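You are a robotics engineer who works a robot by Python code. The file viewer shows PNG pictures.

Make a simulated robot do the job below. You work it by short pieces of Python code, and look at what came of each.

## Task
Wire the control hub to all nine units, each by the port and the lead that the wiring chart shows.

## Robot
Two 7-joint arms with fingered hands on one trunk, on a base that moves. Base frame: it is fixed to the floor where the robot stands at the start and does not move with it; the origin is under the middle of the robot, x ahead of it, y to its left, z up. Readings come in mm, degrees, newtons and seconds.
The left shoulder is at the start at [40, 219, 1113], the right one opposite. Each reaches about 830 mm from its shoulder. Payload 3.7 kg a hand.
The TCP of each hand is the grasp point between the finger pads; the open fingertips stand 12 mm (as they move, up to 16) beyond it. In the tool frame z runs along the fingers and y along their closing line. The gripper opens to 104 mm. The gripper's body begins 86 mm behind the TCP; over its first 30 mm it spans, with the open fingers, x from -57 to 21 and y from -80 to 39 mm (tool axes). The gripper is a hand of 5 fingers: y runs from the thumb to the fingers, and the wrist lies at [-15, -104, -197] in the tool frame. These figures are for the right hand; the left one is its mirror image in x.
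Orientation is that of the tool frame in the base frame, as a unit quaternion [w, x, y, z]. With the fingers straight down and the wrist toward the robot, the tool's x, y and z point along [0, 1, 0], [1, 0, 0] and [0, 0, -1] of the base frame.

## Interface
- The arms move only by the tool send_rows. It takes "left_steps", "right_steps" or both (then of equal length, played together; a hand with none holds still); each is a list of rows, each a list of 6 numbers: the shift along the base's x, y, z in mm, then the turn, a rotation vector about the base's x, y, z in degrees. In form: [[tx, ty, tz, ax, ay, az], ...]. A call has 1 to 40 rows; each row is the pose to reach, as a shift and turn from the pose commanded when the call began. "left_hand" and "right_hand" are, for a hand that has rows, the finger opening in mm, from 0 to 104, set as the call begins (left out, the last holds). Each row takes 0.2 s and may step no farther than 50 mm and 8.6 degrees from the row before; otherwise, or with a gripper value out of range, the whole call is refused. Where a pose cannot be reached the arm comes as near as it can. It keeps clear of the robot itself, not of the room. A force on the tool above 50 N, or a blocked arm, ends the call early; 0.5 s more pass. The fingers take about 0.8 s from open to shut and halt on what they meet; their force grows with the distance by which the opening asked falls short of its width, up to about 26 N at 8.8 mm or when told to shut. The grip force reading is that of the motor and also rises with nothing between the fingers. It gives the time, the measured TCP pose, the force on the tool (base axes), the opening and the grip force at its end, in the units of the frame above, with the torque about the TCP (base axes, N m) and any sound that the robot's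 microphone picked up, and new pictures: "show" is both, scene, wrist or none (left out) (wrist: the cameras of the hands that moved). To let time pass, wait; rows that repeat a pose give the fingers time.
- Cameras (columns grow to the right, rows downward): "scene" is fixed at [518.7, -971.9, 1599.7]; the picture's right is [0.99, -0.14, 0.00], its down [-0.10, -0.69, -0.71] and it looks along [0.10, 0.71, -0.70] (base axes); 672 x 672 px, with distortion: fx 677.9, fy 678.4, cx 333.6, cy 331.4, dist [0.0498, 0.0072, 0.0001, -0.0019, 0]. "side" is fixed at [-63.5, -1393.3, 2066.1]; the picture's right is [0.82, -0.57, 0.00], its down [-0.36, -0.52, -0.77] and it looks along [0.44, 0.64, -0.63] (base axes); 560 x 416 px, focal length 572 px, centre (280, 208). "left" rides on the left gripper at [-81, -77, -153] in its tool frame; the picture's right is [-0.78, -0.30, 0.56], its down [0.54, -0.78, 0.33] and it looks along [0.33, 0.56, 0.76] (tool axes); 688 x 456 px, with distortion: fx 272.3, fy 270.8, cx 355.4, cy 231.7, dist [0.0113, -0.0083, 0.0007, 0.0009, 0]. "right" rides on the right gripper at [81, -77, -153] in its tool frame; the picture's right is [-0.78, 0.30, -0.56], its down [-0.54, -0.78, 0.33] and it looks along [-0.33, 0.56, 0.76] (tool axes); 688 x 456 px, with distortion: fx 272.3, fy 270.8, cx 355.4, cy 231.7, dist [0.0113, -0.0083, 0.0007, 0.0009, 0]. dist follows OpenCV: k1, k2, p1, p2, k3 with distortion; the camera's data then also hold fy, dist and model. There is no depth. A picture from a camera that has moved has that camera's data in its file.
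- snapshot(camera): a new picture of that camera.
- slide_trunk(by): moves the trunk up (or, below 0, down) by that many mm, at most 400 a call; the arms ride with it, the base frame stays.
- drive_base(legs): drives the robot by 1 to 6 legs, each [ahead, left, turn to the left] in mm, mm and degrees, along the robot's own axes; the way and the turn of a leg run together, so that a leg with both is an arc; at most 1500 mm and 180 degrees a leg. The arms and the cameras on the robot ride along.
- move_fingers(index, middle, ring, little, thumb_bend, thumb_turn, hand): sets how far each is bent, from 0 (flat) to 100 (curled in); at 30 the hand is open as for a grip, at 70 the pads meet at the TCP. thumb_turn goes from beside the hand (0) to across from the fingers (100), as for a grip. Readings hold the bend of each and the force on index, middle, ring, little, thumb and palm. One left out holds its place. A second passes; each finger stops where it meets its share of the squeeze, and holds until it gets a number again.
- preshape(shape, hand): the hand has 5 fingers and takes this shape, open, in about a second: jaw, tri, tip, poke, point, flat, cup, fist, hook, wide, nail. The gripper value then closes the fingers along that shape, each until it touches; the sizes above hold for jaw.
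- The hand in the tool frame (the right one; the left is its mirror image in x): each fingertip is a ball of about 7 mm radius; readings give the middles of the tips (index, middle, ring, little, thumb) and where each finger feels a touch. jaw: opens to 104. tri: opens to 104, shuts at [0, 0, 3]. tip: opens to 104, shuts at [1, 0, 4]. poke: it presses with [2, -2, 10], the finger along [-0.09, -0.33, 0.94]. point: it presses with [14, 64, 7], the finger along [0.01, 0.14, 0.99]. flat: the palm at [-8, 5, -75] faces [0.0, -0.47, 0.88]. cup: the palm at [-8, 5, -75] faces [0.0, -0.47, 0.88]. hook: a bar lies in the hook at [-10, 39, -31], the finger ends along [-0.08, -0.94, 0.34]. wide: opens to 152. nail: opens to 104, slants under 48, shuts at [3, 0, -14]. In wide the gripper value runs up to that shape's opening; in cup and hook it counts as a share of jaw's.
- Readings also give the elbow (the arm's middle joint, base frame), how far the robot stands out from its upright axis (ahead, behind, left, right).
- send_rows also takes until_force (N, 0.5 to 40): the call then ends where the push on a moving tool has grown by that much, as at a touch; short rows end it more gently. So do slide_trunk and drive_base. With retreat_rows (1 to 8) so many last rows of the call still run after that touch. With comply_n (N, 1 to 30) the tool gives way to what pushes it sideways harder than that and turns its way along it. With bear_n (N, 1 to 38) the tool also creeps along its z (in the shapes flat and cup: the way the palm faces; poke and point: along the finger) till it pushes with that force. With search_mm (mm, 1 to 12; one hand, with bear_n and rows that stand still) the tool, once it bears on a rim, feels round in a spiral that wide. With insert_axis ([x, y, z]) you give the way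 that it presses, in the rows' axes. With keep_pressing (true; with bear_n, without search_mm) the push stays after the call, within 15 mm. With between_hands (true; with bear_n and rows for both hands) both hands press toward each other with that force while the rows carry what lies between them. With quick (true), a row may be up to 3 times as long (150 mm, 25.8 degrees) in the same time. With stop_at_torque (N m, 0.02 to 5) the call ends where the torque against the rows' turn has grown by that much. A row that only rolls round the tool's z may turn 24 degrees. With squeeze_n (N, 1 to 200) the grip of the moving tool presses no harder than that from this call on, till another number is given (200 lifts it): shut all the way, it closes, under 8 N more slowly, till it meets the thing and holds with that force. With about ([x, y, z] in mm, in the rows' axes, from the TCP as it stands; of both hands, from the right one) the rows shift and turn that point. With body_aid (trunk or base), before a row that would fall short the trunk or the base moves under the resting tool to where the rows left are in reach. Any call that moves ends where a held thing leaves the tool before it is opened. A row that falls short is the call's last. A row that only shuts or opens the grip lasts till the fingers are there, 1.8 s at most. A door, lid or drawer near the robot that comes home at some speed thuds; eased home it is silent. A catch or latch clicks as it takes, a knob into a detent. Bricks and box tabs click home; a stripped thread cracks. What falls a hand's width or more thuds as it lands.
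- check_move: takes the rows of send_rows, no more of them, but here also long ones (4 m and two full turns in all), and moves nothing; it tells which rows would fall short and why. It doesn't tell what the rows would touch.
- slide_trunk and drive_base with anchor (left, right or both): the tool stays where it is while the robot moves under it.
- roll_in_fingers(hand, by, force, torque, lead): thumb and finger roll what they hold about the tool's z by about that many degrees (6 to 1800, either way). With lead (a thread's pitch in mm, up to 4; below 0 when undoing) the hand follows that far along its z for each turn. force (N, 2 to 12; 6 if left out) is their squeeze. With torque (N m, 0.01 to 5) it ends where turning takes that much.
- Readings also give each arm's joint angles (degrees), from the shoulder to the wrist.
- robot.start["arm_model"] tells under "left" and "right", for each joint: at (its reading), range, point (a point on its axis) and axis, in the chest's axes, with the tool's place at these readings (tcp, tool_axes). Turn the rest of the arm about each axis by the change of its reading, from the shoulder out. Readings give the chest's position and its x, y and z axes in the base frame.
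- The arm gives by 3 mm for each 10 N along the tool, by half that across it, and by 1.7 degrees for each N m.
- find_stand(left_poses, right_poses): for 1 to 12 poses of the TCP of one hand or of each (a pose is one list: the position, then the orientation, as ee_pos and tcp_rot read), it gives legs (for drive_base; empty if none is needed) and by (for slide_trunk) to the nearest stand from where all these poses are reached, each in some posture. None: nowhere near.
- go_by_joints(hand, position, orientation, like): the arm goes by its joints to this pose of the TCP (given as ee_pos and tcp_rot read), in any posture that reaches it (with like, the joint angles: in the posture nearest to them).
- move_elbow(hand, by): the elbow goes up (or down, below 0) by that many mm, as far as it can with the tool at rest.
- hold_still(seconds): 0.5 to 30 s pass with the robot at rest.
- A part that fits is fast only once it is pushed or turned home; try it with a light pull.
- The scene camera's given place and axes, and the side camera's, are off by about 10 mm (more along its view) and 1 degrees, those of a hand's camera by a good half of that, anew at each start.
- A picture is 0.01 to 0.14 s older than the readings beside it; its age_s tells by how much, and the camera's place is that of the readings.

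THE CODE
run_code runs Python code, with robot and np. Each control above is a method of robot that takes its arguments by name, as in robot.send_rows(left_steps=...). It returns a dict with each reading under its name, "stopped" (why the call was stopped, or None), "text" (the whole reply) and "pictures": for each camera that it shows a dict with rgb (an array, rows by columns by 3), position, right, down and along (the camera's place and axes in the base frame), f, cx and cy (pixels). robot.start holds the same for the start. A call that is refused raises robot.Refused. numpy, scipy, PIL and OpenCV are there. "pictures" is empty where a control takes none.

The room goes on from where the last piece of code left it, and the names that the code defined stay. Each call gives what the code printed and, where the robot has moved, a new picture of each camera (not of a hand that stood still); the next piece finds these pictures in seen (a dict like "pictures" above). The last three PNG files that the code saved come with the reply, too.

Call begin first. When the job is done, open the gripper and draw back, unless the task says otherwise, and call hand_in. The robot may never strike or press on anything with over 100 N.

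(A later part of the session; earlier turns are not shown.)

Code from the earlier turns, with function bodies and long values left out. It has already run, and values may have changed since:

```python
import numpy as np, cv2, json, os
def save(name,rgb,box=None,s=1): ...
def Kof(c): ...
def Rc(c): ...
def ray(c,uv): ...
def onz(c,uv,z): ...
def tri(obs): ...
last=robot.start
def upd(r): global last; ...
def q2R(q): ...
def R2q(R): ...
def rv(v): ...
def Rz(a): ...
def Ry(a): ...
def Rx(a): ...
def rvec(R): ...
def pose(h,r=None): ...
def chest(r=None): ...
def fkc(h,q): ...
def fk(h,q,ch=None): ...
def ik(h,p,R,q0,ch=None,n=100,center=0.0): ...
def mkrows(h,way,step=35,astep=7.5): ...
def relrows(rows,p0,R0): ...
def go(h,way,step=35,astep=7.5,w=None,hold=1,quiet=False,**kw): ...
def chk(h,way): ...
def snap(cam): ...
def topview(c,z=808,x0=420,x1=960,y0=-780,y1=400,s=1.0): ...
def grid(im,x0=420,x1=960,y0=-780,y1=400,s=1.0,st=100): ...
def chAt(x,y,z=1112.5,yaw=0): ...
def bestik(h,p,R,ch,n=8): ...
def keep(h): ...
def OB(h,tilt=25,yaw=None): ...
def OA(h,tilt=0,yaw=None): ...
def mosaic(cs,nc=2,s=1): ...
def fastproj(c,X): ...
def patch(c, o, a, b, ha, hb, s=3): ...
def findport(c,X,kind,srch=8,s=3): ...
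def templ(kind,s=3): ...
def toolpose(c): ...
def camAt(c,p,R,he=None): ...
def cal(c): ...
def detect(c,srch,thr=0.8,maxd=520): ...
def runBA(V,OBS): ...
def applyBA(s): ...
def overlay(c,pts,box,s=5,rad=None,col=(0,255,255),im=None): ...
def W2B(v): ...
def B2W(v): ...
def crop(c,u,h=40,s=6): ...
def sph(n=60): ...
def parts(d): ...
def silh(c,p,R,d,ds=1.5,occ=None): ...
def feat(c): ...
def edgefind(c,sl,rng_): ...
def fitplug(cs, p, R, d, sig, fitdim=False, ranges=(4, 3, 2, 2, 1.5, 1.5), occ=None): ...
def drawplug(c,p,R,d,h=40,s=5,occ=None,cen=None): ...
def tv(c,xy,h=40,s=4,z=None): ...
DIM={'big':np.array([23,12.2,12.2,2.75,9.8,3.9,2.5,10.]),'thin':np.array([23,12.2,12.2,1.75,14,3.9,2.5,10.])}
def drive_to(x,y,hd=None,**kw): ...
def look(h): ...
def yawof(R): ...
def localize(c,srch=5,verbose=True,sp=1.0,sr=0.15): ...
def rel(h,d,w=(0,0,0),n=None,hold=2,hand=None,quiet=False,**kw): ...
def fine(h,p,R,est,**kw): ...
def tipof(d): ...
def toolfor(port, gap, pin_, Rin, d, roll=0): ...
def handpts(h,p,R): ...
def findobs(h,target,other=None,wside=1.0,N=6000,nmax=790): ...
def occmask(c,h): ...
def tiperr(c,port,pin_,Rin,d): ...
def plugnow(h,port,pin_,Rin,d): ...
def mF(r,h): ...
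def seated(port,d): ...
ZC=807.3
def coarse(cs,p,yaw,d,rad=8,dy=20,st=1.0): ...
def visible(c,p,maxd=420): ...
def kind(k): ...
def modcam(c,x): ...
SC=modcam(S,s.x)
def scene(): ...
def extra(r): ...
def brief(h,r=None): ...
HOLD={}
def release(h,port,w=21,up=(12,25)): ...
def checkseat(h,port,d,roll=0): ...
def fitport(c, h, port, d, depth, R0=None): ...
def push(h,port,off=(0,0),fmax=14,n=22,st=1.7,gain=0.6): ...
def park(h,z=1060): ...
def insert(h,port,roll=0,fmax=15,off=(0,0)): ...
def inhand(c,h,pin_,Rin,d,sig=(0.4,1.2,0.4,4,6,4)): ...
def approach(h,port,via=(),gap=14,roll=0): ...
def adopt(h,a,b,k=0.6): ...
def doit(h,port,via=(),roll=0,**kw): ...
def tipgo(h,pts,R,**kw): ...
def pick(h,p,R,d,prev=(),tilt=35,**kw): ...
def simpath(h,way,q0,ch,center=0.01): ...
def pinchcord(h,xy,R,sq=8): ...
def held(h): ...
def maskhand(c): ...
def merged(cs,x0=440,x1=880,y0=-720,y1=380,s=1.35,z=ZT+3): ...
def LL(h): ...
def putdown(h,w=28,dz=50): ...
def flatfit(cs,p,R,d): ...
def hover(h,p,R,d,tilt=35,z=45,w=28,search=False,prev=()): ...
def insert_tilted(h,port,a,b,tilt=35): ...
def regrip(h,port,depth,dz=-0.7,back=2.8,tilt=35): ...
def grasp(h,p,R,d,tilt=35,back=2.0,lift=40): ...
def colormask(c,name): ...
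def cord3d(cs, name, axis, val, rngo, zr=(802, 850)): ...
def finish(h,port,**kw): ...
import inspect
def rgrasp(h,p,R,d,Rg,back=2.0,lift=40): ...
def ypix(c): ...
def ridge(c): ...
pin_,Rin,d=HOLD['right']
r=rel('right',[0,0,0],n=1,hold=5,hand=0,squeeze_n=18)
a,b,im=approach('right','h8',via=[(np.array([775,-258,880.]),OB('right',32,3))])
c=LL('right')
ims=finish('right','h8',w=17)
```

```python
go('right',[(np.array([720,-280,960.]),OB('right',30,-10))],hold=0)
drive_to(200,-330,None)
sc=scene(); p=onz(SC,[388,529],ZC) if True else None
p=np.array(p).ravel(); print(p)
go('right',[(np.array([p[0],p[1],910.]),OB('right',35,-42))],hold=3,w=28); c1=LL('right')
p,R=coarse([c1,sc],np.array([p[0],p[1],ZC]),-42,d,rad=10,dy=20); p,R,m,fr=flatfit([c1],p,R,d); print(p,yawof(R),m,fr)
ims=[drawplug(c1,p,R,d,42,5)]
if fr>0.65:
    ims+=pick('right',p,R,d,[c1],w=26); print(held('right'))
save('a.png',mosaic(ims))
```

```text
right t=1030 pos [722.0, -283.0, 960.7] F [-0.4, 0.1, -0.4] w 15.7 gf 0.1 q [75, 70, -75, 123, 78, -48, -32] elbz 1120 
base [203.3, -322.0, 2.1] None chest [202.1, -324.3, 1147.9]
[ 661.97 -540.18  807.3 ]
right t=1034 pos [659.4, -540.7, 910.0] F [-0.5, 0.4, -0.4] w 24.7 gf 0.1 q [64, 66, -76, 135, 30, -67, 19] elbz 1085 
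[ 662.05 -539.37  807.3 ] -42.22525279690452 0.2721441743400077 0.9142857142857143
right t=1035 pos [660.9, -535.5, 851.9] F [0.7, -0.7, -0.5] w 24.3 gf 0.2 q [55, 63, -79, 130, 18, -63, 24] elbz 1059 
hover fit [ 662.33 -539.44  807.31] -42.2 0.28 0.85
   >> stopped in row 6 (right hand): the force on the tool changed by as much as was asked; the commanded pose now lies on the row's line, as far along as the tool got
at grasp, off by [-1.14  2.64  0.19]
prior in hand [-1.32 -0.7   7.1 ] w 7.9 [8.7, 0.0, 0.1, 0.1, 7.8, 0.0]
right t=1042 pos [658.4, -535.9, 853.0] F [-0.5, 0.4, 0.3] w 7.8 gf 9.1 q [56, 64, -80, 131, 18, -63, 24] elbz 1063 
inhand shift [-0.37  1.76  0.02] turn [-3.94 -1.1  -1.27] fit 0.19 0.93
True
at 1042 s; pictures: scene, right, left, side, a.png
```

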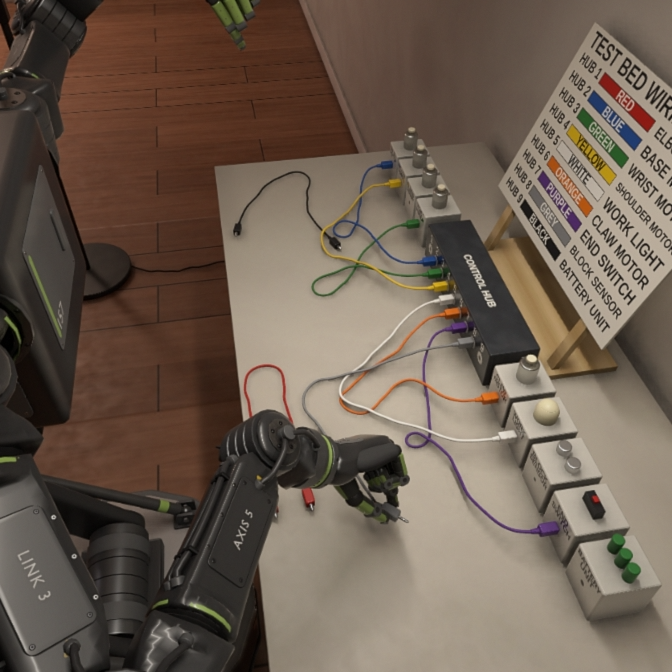

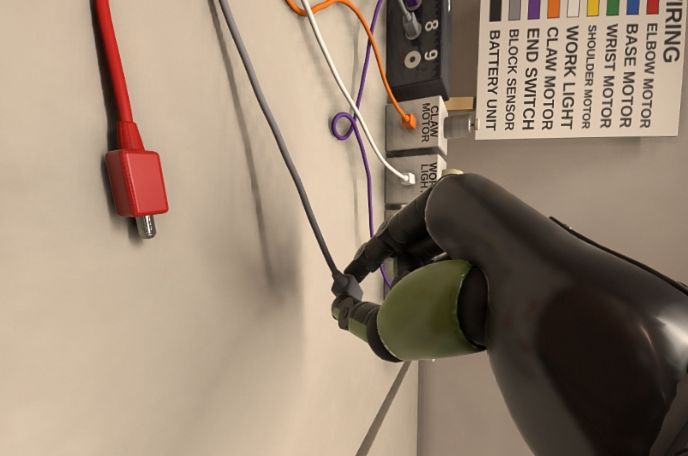

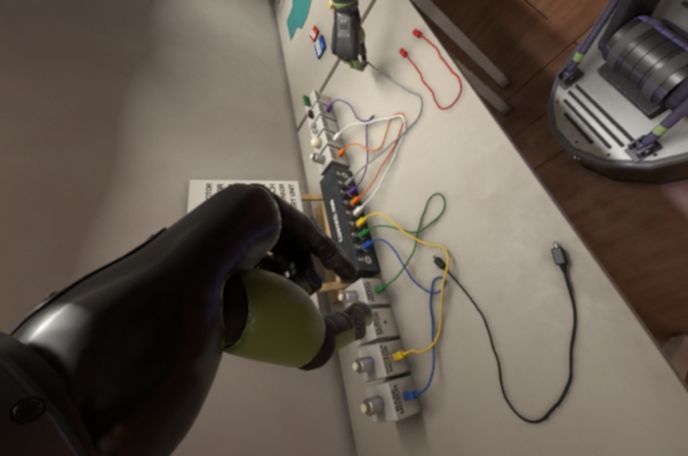

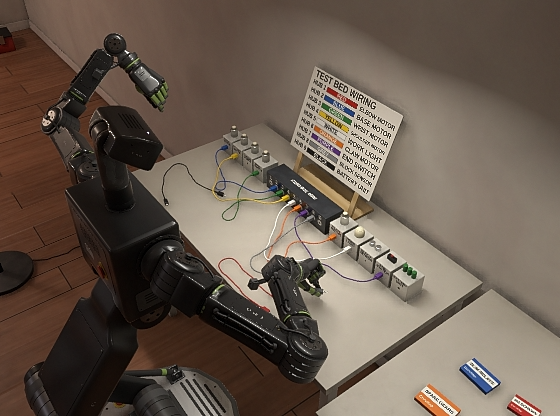

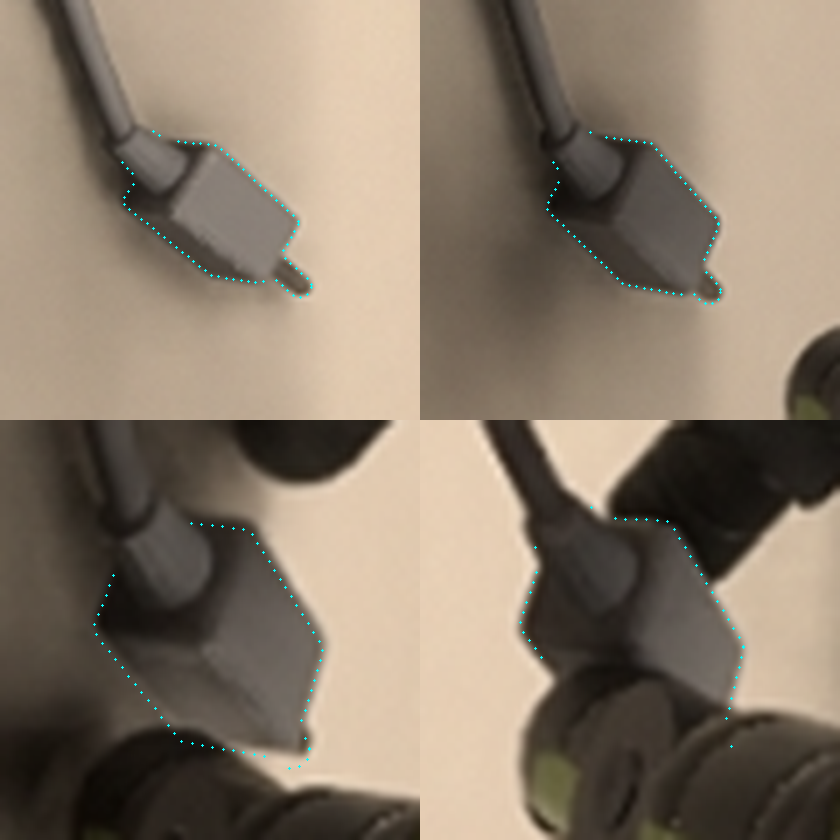

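```python
go('right',[(np.array([700,-520,880.]),OB('right',32,-10))],step=15,astep=4,hold=1)
drive_to(270,-330,None); brief('right')
a,b,im=inhand(LL('right'),'right',*HOLD['right'],sig=(1,1,1,5,6,5)); ims=[im]
adopt('right',a,b)
ims+=doit('right','sensor')
save('a.png',mosaic(ims))
```

```text
right t=1045 pos [701.7, -519.2, 879.5] F [0.3, 0.3, 0.7] w 7.7 gf 9.2 q [73, 67, -88, 115, 70, -33, -35] elbz 1107 
base [267.0, -332.6, 2.2] None chest [272.0, -331.1, 1148.1]
right t=1046 pos [770.3, -526.4, 877.4] F [0.5, 0.4, -0.3] w 7.7 gf 9.2 q [72, 67, -88, 115, 70, -33, -35] elbz 1107 
inhand shift [-2.02  1.17  0.23] turn [-2.11 -0.08 -2.65] fit 0.17 1.0
right t=1048 pos [817.5, -512.6, 843.4] F [0.2, 1.3, 0.0] w 7.7 gf 8.4 q [69, 58, -86, 97, 98, -30, -77] elbz 1082 
inhand shift [-0.02  0.    0.11] turn [-3.08  0.41  0.21] fit 0.16 0.95
   >> heard: snap
[[ -1.9  -1.    1.3   1.7   3.2   5.6   7.1   7.7   8.8   9.9  10.6  13.   14.6  14.8]
 [  0.4   0.1  -1.   -0.6   0.7  -0.9  -0.7  -0.5   0.2  -0.2   0.7   0.2   0.1   0.1]
 [  0.5   0.6  -0.1   0.3   0.   -0.3  -0.3  -0.   -0.4  -0.4   0.1   0.2  -0.1  -0.3]
 [ -0.2   0.1  -0.8  -1.2  -3.1  -2.7  -3.4  -4.   -6.9  -8.6 -10.4  -8.2  -8.9 -11.3]
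 [  0.    0.3  -0.1  -0.5  -0.2  -0.1  -0.9  -0.8  -0.7  -0.8  -1.2  -0.7  -1.2  -1.2]
 [ -0.1  -0.4  -0.1   0.    0.4   0.4   0.6   0.6   1.2   1.4   1.4   1.    0.4   0.9]]
snap
opened [-0.93 -0.29  0.02] [0.0, 0.1, 0.1, 0.0, 0.1, 0.0]
right t=1067 pos [811.6, -511.2, 892.3] F [-0.4, 0.3, -0.2] w 20.8 gf 0.1 q [73, 61, -85, 102, 96, -35, -71] elbz 1106 
seat sensor [1.96 0.78 0.18] [-5.47 -0.34 -0.28] 0.29 0.72
at 1067 s; pictures: scene, right, left, side, a.png
```

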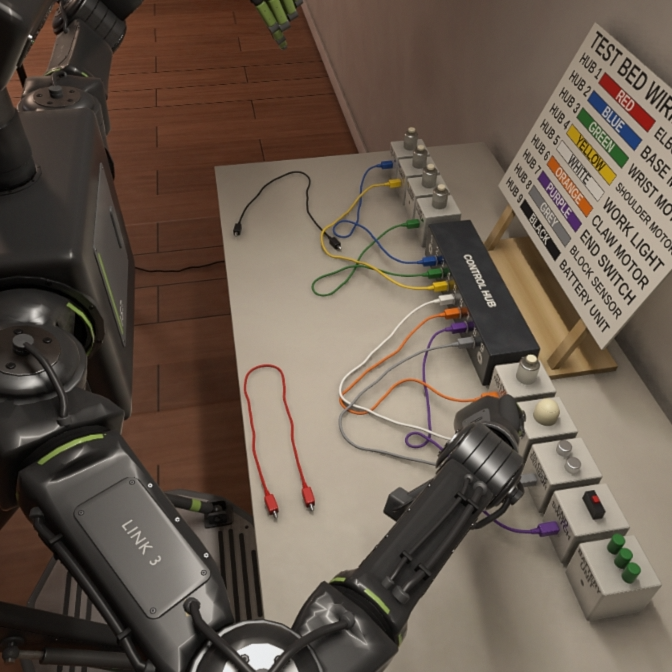

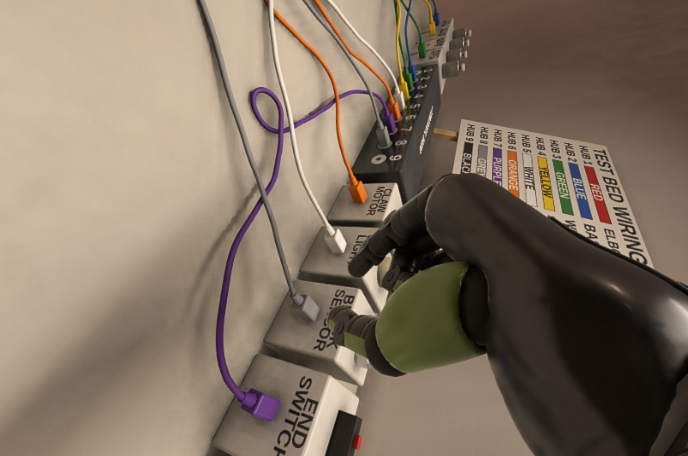

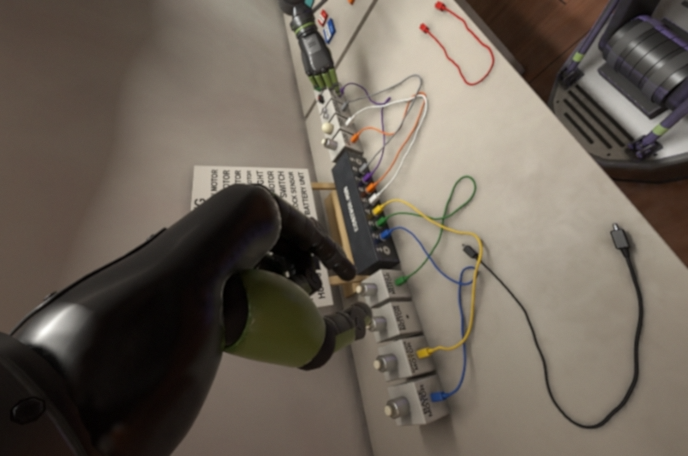

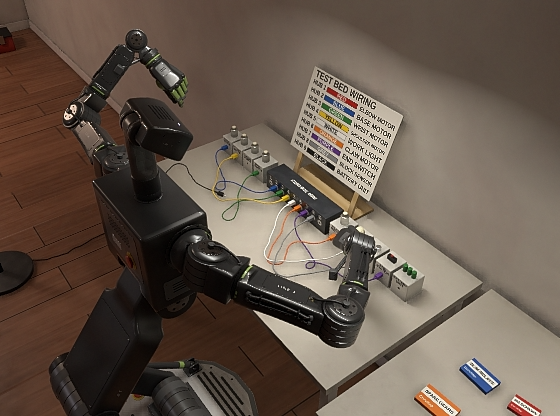

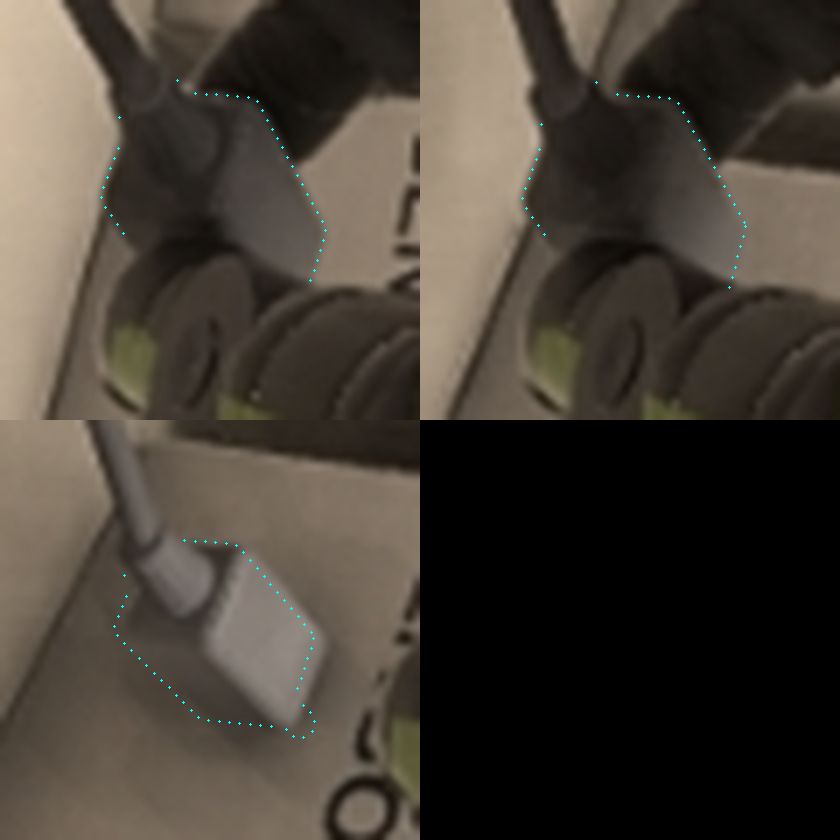

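```python
go('right',[(np.array([720,-480,990.]),OB('right',25,-10)),(np.array([680,-420,1030.]),OB('right',20,-20))],hold=0)
r=upd(robot.preshape(shape='jaw',hand='right')); r=upd(robot.preshape(shape='tip',hand='right')); print(r['right_width'],r['right_shape'])
rel('right',[0,0,0],n=1,hold=3,hand=28,squeeze_n=200)
drive_to(130,50,8)
p,R=np.array([508,143,ZC]),Rz(-80)
for tl in (35,25):
    way=[(np.array([560,100,960.]),OB('right',tl,-60)),(p+[0,0,100],OB('right',tl,-80)),(p,OB('right',tl,-80))]
    chk('right',way)
sc=scene(); save('a.png',grid(topview(sc,808,440,900,-420,380,1.6),440,900,-420,380,1.6))
```

```text
right t=1069 pos [676.1, -423.1, 1032.1] F [0.6, -1.1, -0.4] w 20.8 gf 0.0 q [98, 54, -82, 132, 78, -65, 9] elbz 1177 
98.1 tip
right t=1073 pos [675.7, -423.1, 1030.9] F [0.7, -0.5, 0.0] w 27.2 gf 0.1 q [98, 54, -82, 132, 78, -65, 9] elbz 1180 
base [110.7, 34.7, 7.9] None chest [111.8, 39.2, 1147.0]
every row is in reach
right fingertips at the last pose, as now bent (base frame): [[528.0, 143.0, 804.0], [500.0, 161.0, 851.0], [498.0, 152.0, 867.0], [498.0, 145.0, 878.0], [486.0, 137.0, 805.0]]
every row is in reach
right fingertips at the last pose, as now bent (base frame): [[528.0, 144.0, 804.0], [501.0, 153.0, 854.0], [500.0, 141.0, 868.0], [501.0, 133.0, 878.0], [486.0, 137.0, 804.0]]
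at 1077 s; pictures: scene, right, left, side, a.png
```

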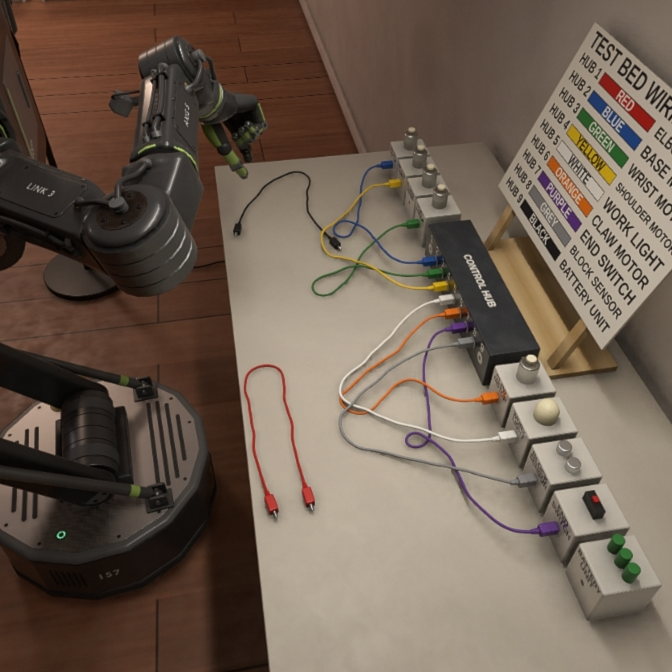

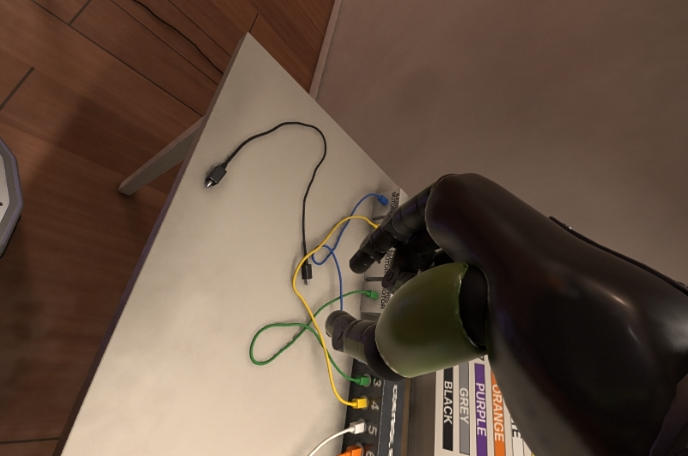

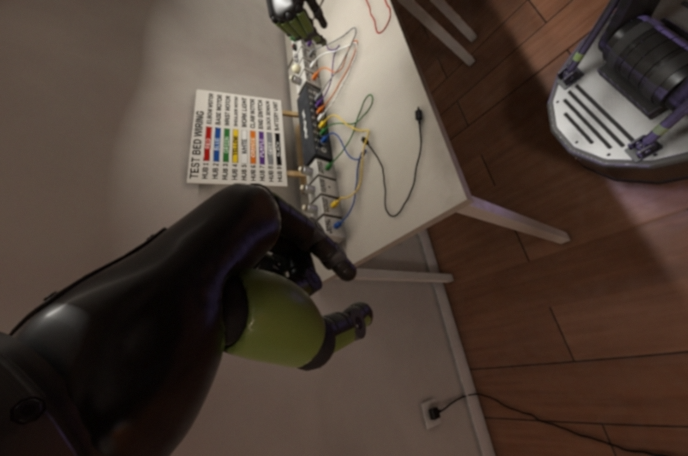

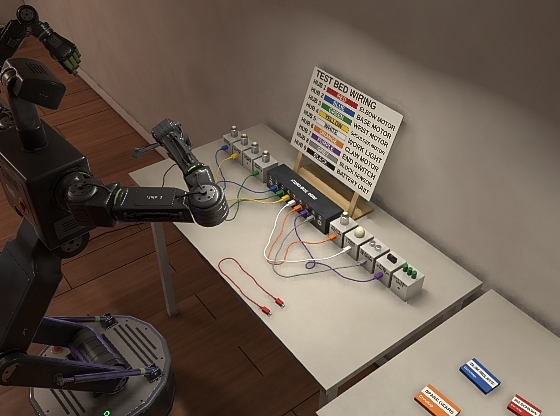

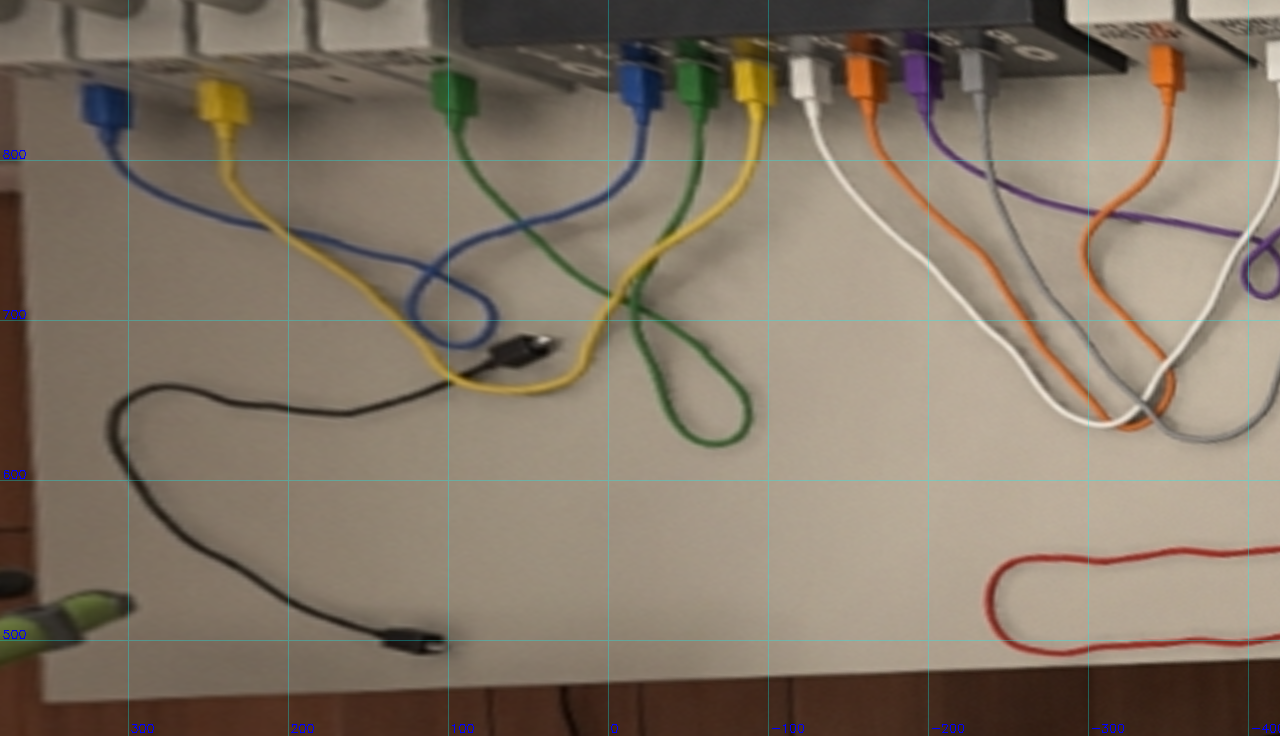

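```python
d=DIM['big']; p=np.array([498,122,ZC])
c0=LL('right')
go('right',[(np.array([550,90,960.]),OB('right',30,-60)),(p+[0,0,100],OB('right',30,-92))],hold=3); c1=LL('right')
p,R=coarse([c0,c1],p,-95,d,rad=8,dy=16); p,R,m,fr=flatfit([c0,c1],p,R,d); print(p,yawof(R),m,fr)
save('a.png',mosaic([drawplug(c0,p,R,d,30,7),drawplug(c1,p,R,d,42,5)]))
```

```text
right t=1080 pos [499.5, 122.7, 909.3] F [-0.7, 0.5, 0.0] w 27.5 gf 0.0 q [92, -8, -103, 95, 65, -115, 100] elbz 1156 
[500.98 125.88 807.3 ] -102.93822302192058 0.22784023927440555 0.9035087719298246
at 1080 s; pictures: scene, right, side, a.png
```

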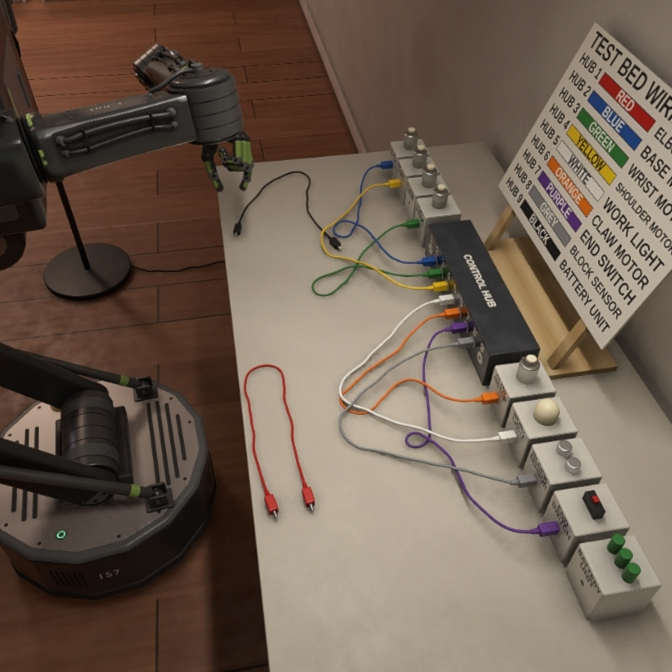

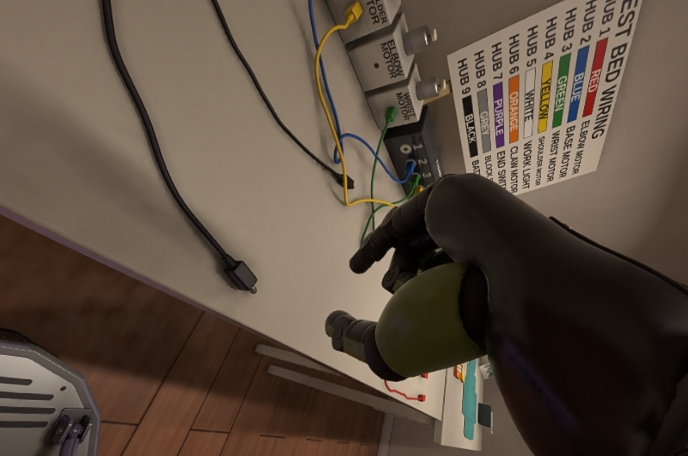

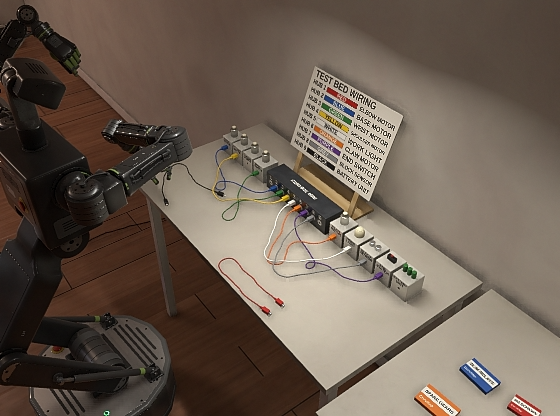

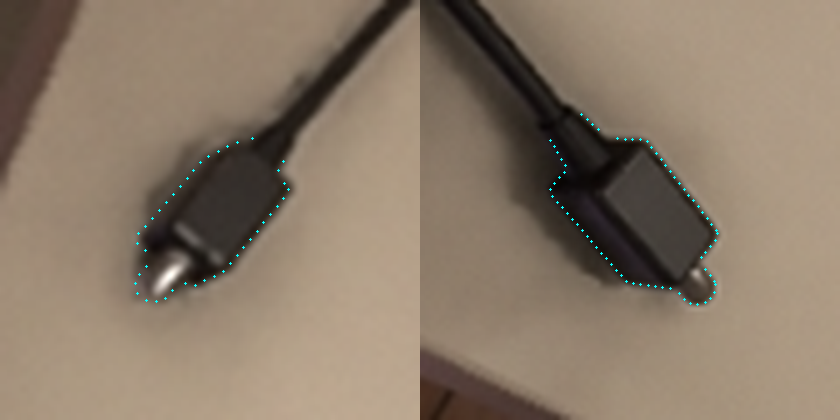

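```python
tl=None
for t in (35,28,20):
    r=chk('right',[(p+[0,0,45],OB('right',t,yawof(R))),(p+[0,0,2],OB('right',t,yawof(R)))])
    if 'every row' in r['text']: tl=t; break
print(tl)
if tl:
    p2,R2,im,fr=hover('right',p,R,d,tilt=tl,prev=[c0,c1],w=26); ims=[im]
    if fr>0.6: ims+=rgrasp('right',p2,R2,d,OB('right',tl,yawof(R2)),back=2,lift=40); print(held('right'))
    a,b,im=inhand(LL('right'),'right',*HOLD['right']); ims.append(im)
    save('a.png',mosaic(ims))
```

```text
every row is in reach
right fingertips at the last pose, as now bent (base frame): [[519.0, 117.0, 804.0], [499.0, 144.0, 851.0], [494.0, 137.0, 867.0], [492.0, 131.0, 878.0], [477.0, 128.0, 805.0]]
35
right t=1081 pos [499.9, 131.0, 848.5] F [-1.2, -0.9, 0.3] w 27.2 gf 0.2 q [84, -16, -109, 77, 66, -116, 102] elbz 1114 
hover fit [500.73 126.05 807.3 ] -103.1 0.49 0.65
   >> stopped in row 8 (right hand): the force on the tool changed by as much as was asked; the commanded pose now lies on the row's line, as far along as the tool got
at grasp, off by [ 0.49  1.31 -0.93]
prior in hand [-0.74 -0.7   5.35] w 10.6 [9.4, 0.0, 0.0, 0.0, 7.9, 0.0]
right t=1089 pos [501.1, 129.0, 853.0] F [0.0, 0.6, 0.5] w 10.0 gf 9.2 q [86, -16, -110, 77, 68, -115, 102] elbz 1123 
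True
inhand shift [ 0.08 -0.93  0.15] turn [-8.07 -2.69 -0.02] fit 0.19 0.89
at 1089 s; pictures: scene, right, side, a.png
```

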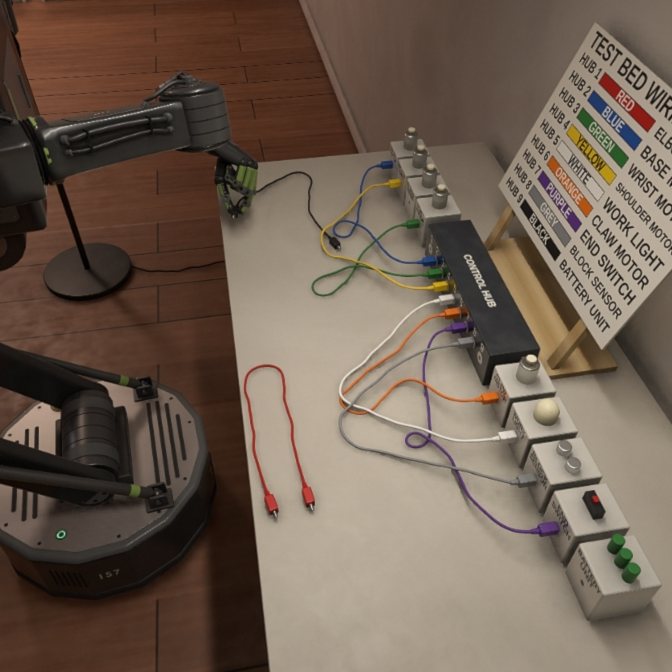

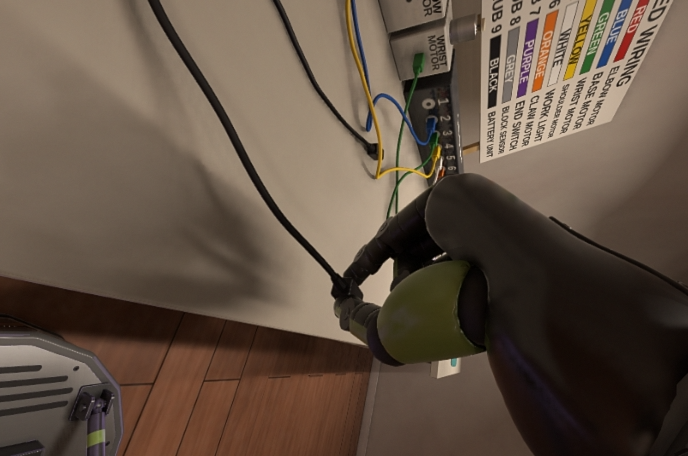

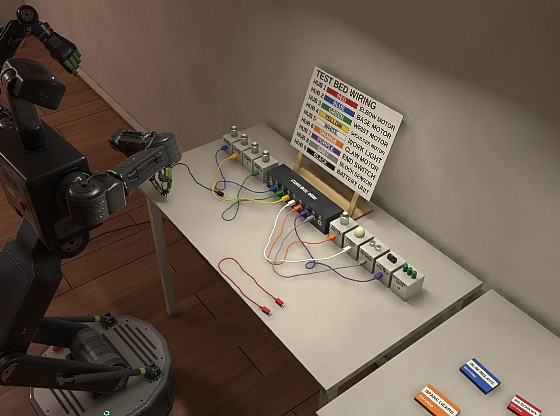

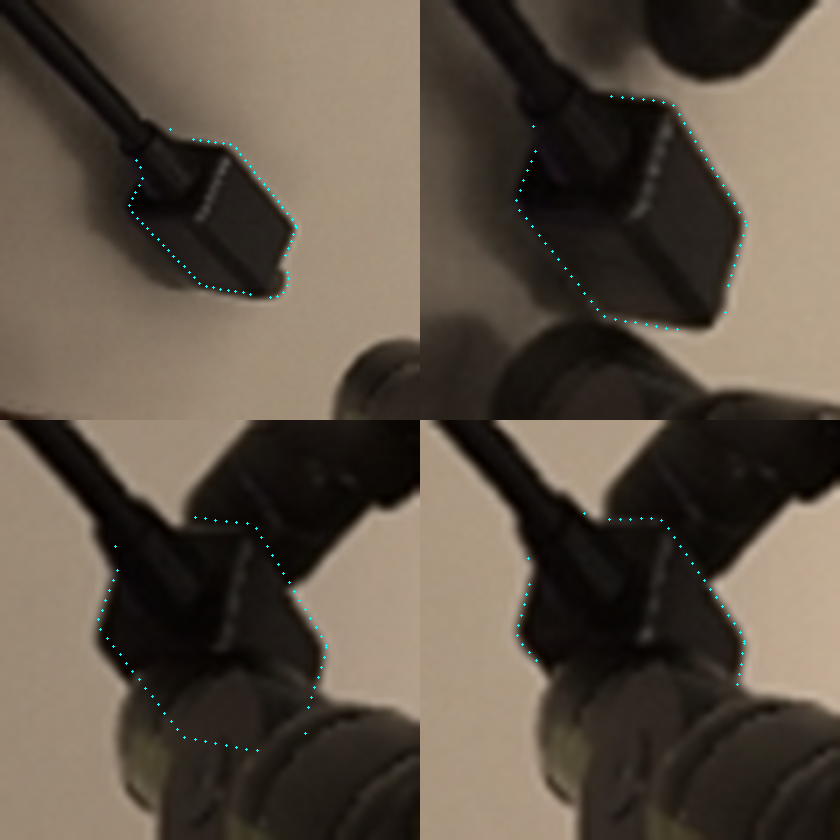

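```python
go('right',[(np.array([530,140,830.]),OB('right',35,-88))],step=10,astep=4,hold=2)
r=rel('right',[0,0,0],n=1,hold=5,hand=0,squeeze_n=200); print(r['right_finger forces'],r['right_bend'],r['right_touch'])
a,b,im=inhand(LL('right'),'right',*HOLD['right'])
```

```text
right t=1093 pos [532.7, 140.0, 829.2] F [0.3, 0.1, 0.9] w 9.8 gf 8.7 q [84, -14, -111, 80, 55, -108, 90] elbz 1104 
right t=1094 pos [532.9, 139.9, 829.3] F [0.2, -0.9, -0.3] w 8.5 gf 11.6 q [84, -14, -111, 80, 55, -108, 90] elbz 1104 
[9.2, 0.1, 0.0, 0.1, 9.0, 0.1] [68.0, 100.0, 100.0, 100.0, 67.0, 100.0] [[1.1, 5.4, 2.9], None, None, None, [-0.5, -7.9, 1.4]]
inhand shift [-0.23 -0.96 -0.52] turn [-6.87 -3.9  -3.24] fit 0.13 0.9
at 1094 s; pictures: scene, right, side
```

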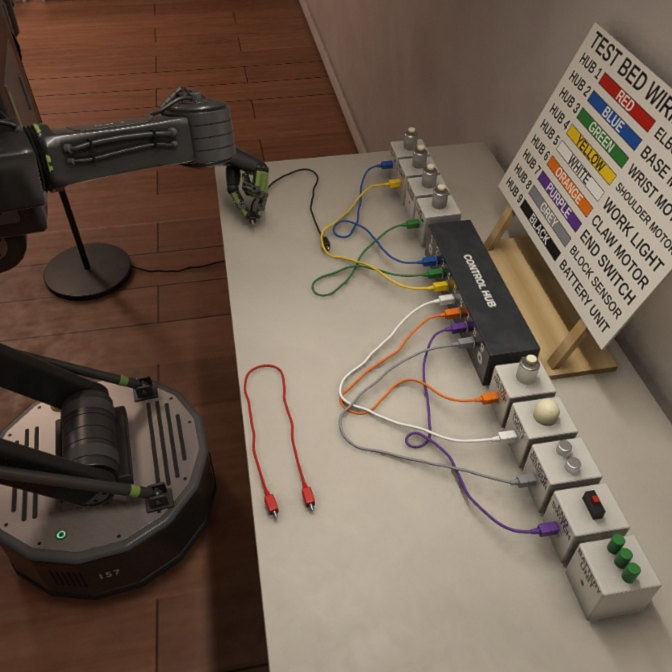

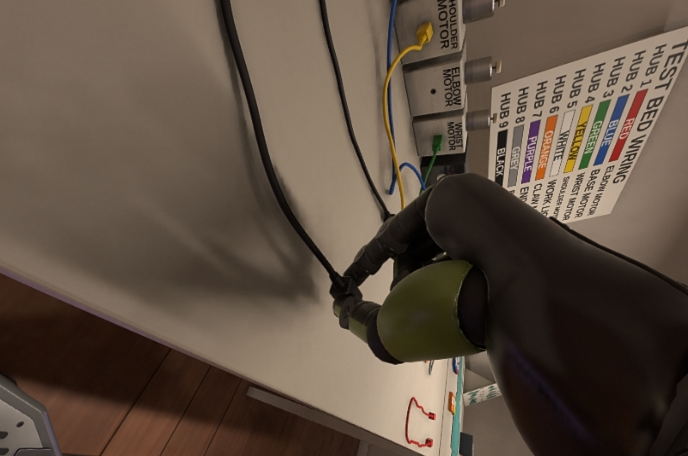

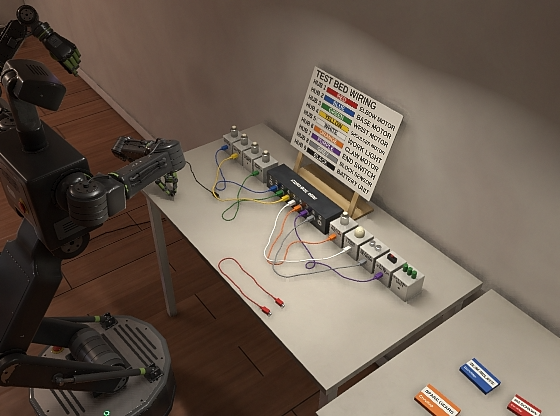

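```python
way=[(np.array([515,150,950.]),OB('right',45,-70)),(np.array([490,150,1060.]),OB('right',55,-45))]
r=chk('right',way)
if 'every row' not in r['text']:
    drive_to(40,20,5,anchor='right'); r=chk('right',way)
if 'every row' in r['text']:
    go('right',way,step=15,astep=4,hold=3); print(held('right'))
sc=scene(); save('a.png',sc['rgb'],(200,100,440,340),4)
```

```text
every row is in reach
right fingertips at the last pose, as now bent (base frame): [[496.0, 155.0, 1056.0], [455.0, 180.0, 1099.0], [456.0, 176.0, 1117.0], [458.0, 173.0, 1130.0], [481.0, 142.0, 1058.0]]
right t=1101 pos [488.2, 150.7, 1059.0] F [0.5, -0.2, 0.2] w 8.6 gf 11.8 q [114, -10, -97, 111, 60, -112, 59] elbz 1272 
False
at 1101 s; pictures: scene, right, side, a.png
```

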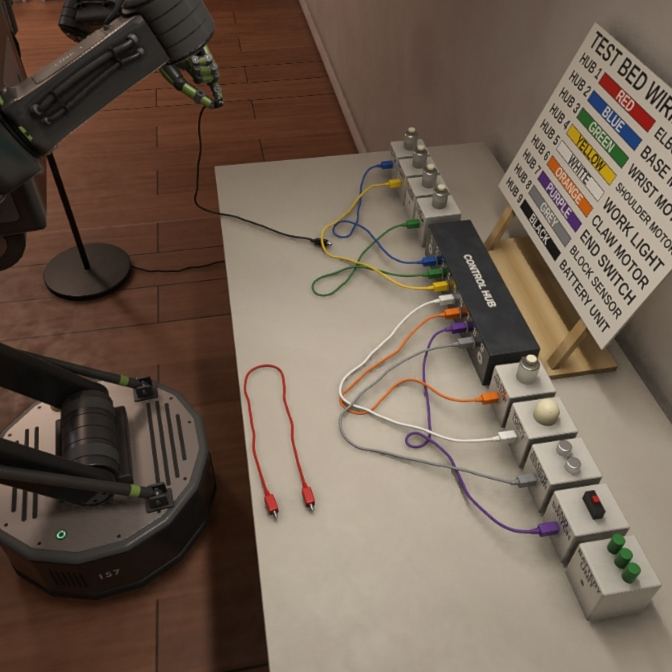

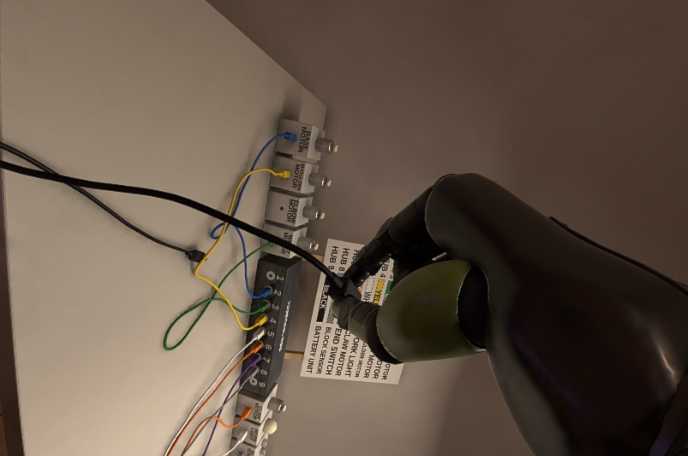

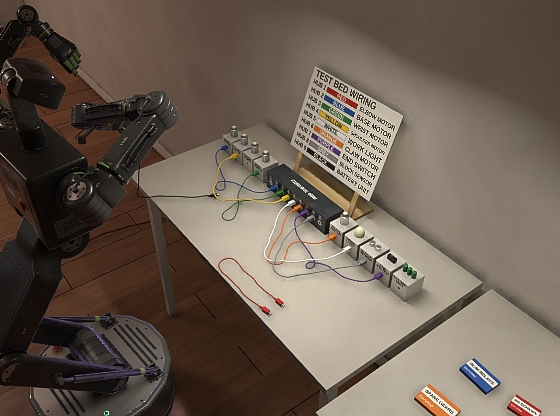

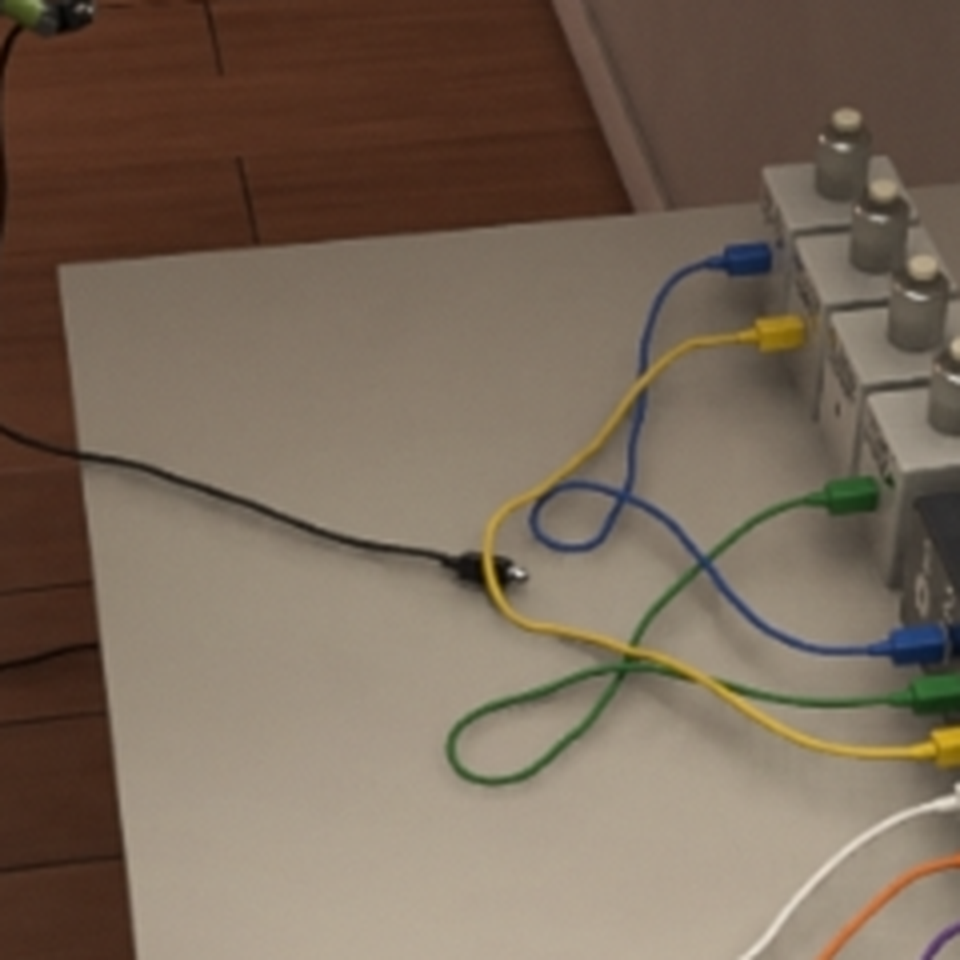

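```python
print(last['right_finger forces'],last['right_fingertips'])
a,b,im=inhand(LL('right'),'right',*HOLD['right']); save('b.png',im)
drive_to(40,40,5,anchor='right')
way=[(np.array([490,130,1170.]),OB('right',65,-25)),(np.array([495,120,1270.]),OB('right',72,-10))]
r=chk('right',way)
if 'every row' in r['text']:
    go('right',way,step=12,astep=3,hold=3); print(held('right'),last['right_finger forces'],last['right_fingertips'])
sc=scene(); save('a.png',sc['rgb'],(200,100,440,340),4)
```

```text
[10.3, 0.0, 0.0, 0.0, 9.8, 0.1] [[0.7, 8.1, 3.6], [-8.2, -1.8, -58.8], [-24.3, -3.2, -65.9], [-36.7, -4.3, -71.9], [-1.0, -10.9, 3.0]]
inhand shift [-0.19  0.06 -0.57] turn [-2.16  6.41  7.07] fit 0.34 0.7
base [36.9, 45.3, 5.1] None chest [41.8, 47.8, 1145.3]
every row is in reach
right fingertips at the last pose, as now bent (base frame): [[499.0, 128.0, 1269.0], [441.0, 127.0, 1296.0], [440.0, 125.0, 1315.0], [439.0, 124.0, 1328.0], [496.0, 108.0, 1270.0]]
right t=1110 pos [493.6, 121.3, 1270.6] F [0.1, -0.4, 0.2] w 8.7 gf 12.2 q [127, 20, -84, 117, 54, -76, 7] elbz 1329 
False [9.7, 0.0, 0.0, 0.1, 9.7, 0.1] [[0.8, 8.2, 3.0], [-8.2, -1.8, -58.8], [-24.3, -3.2, -65.9], [-36.7, -4.3, -71.9], [-0.1, -9.7, 1.5]]
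at 1110 s; pictures: scene, right, left, side, b.png, a.png
```

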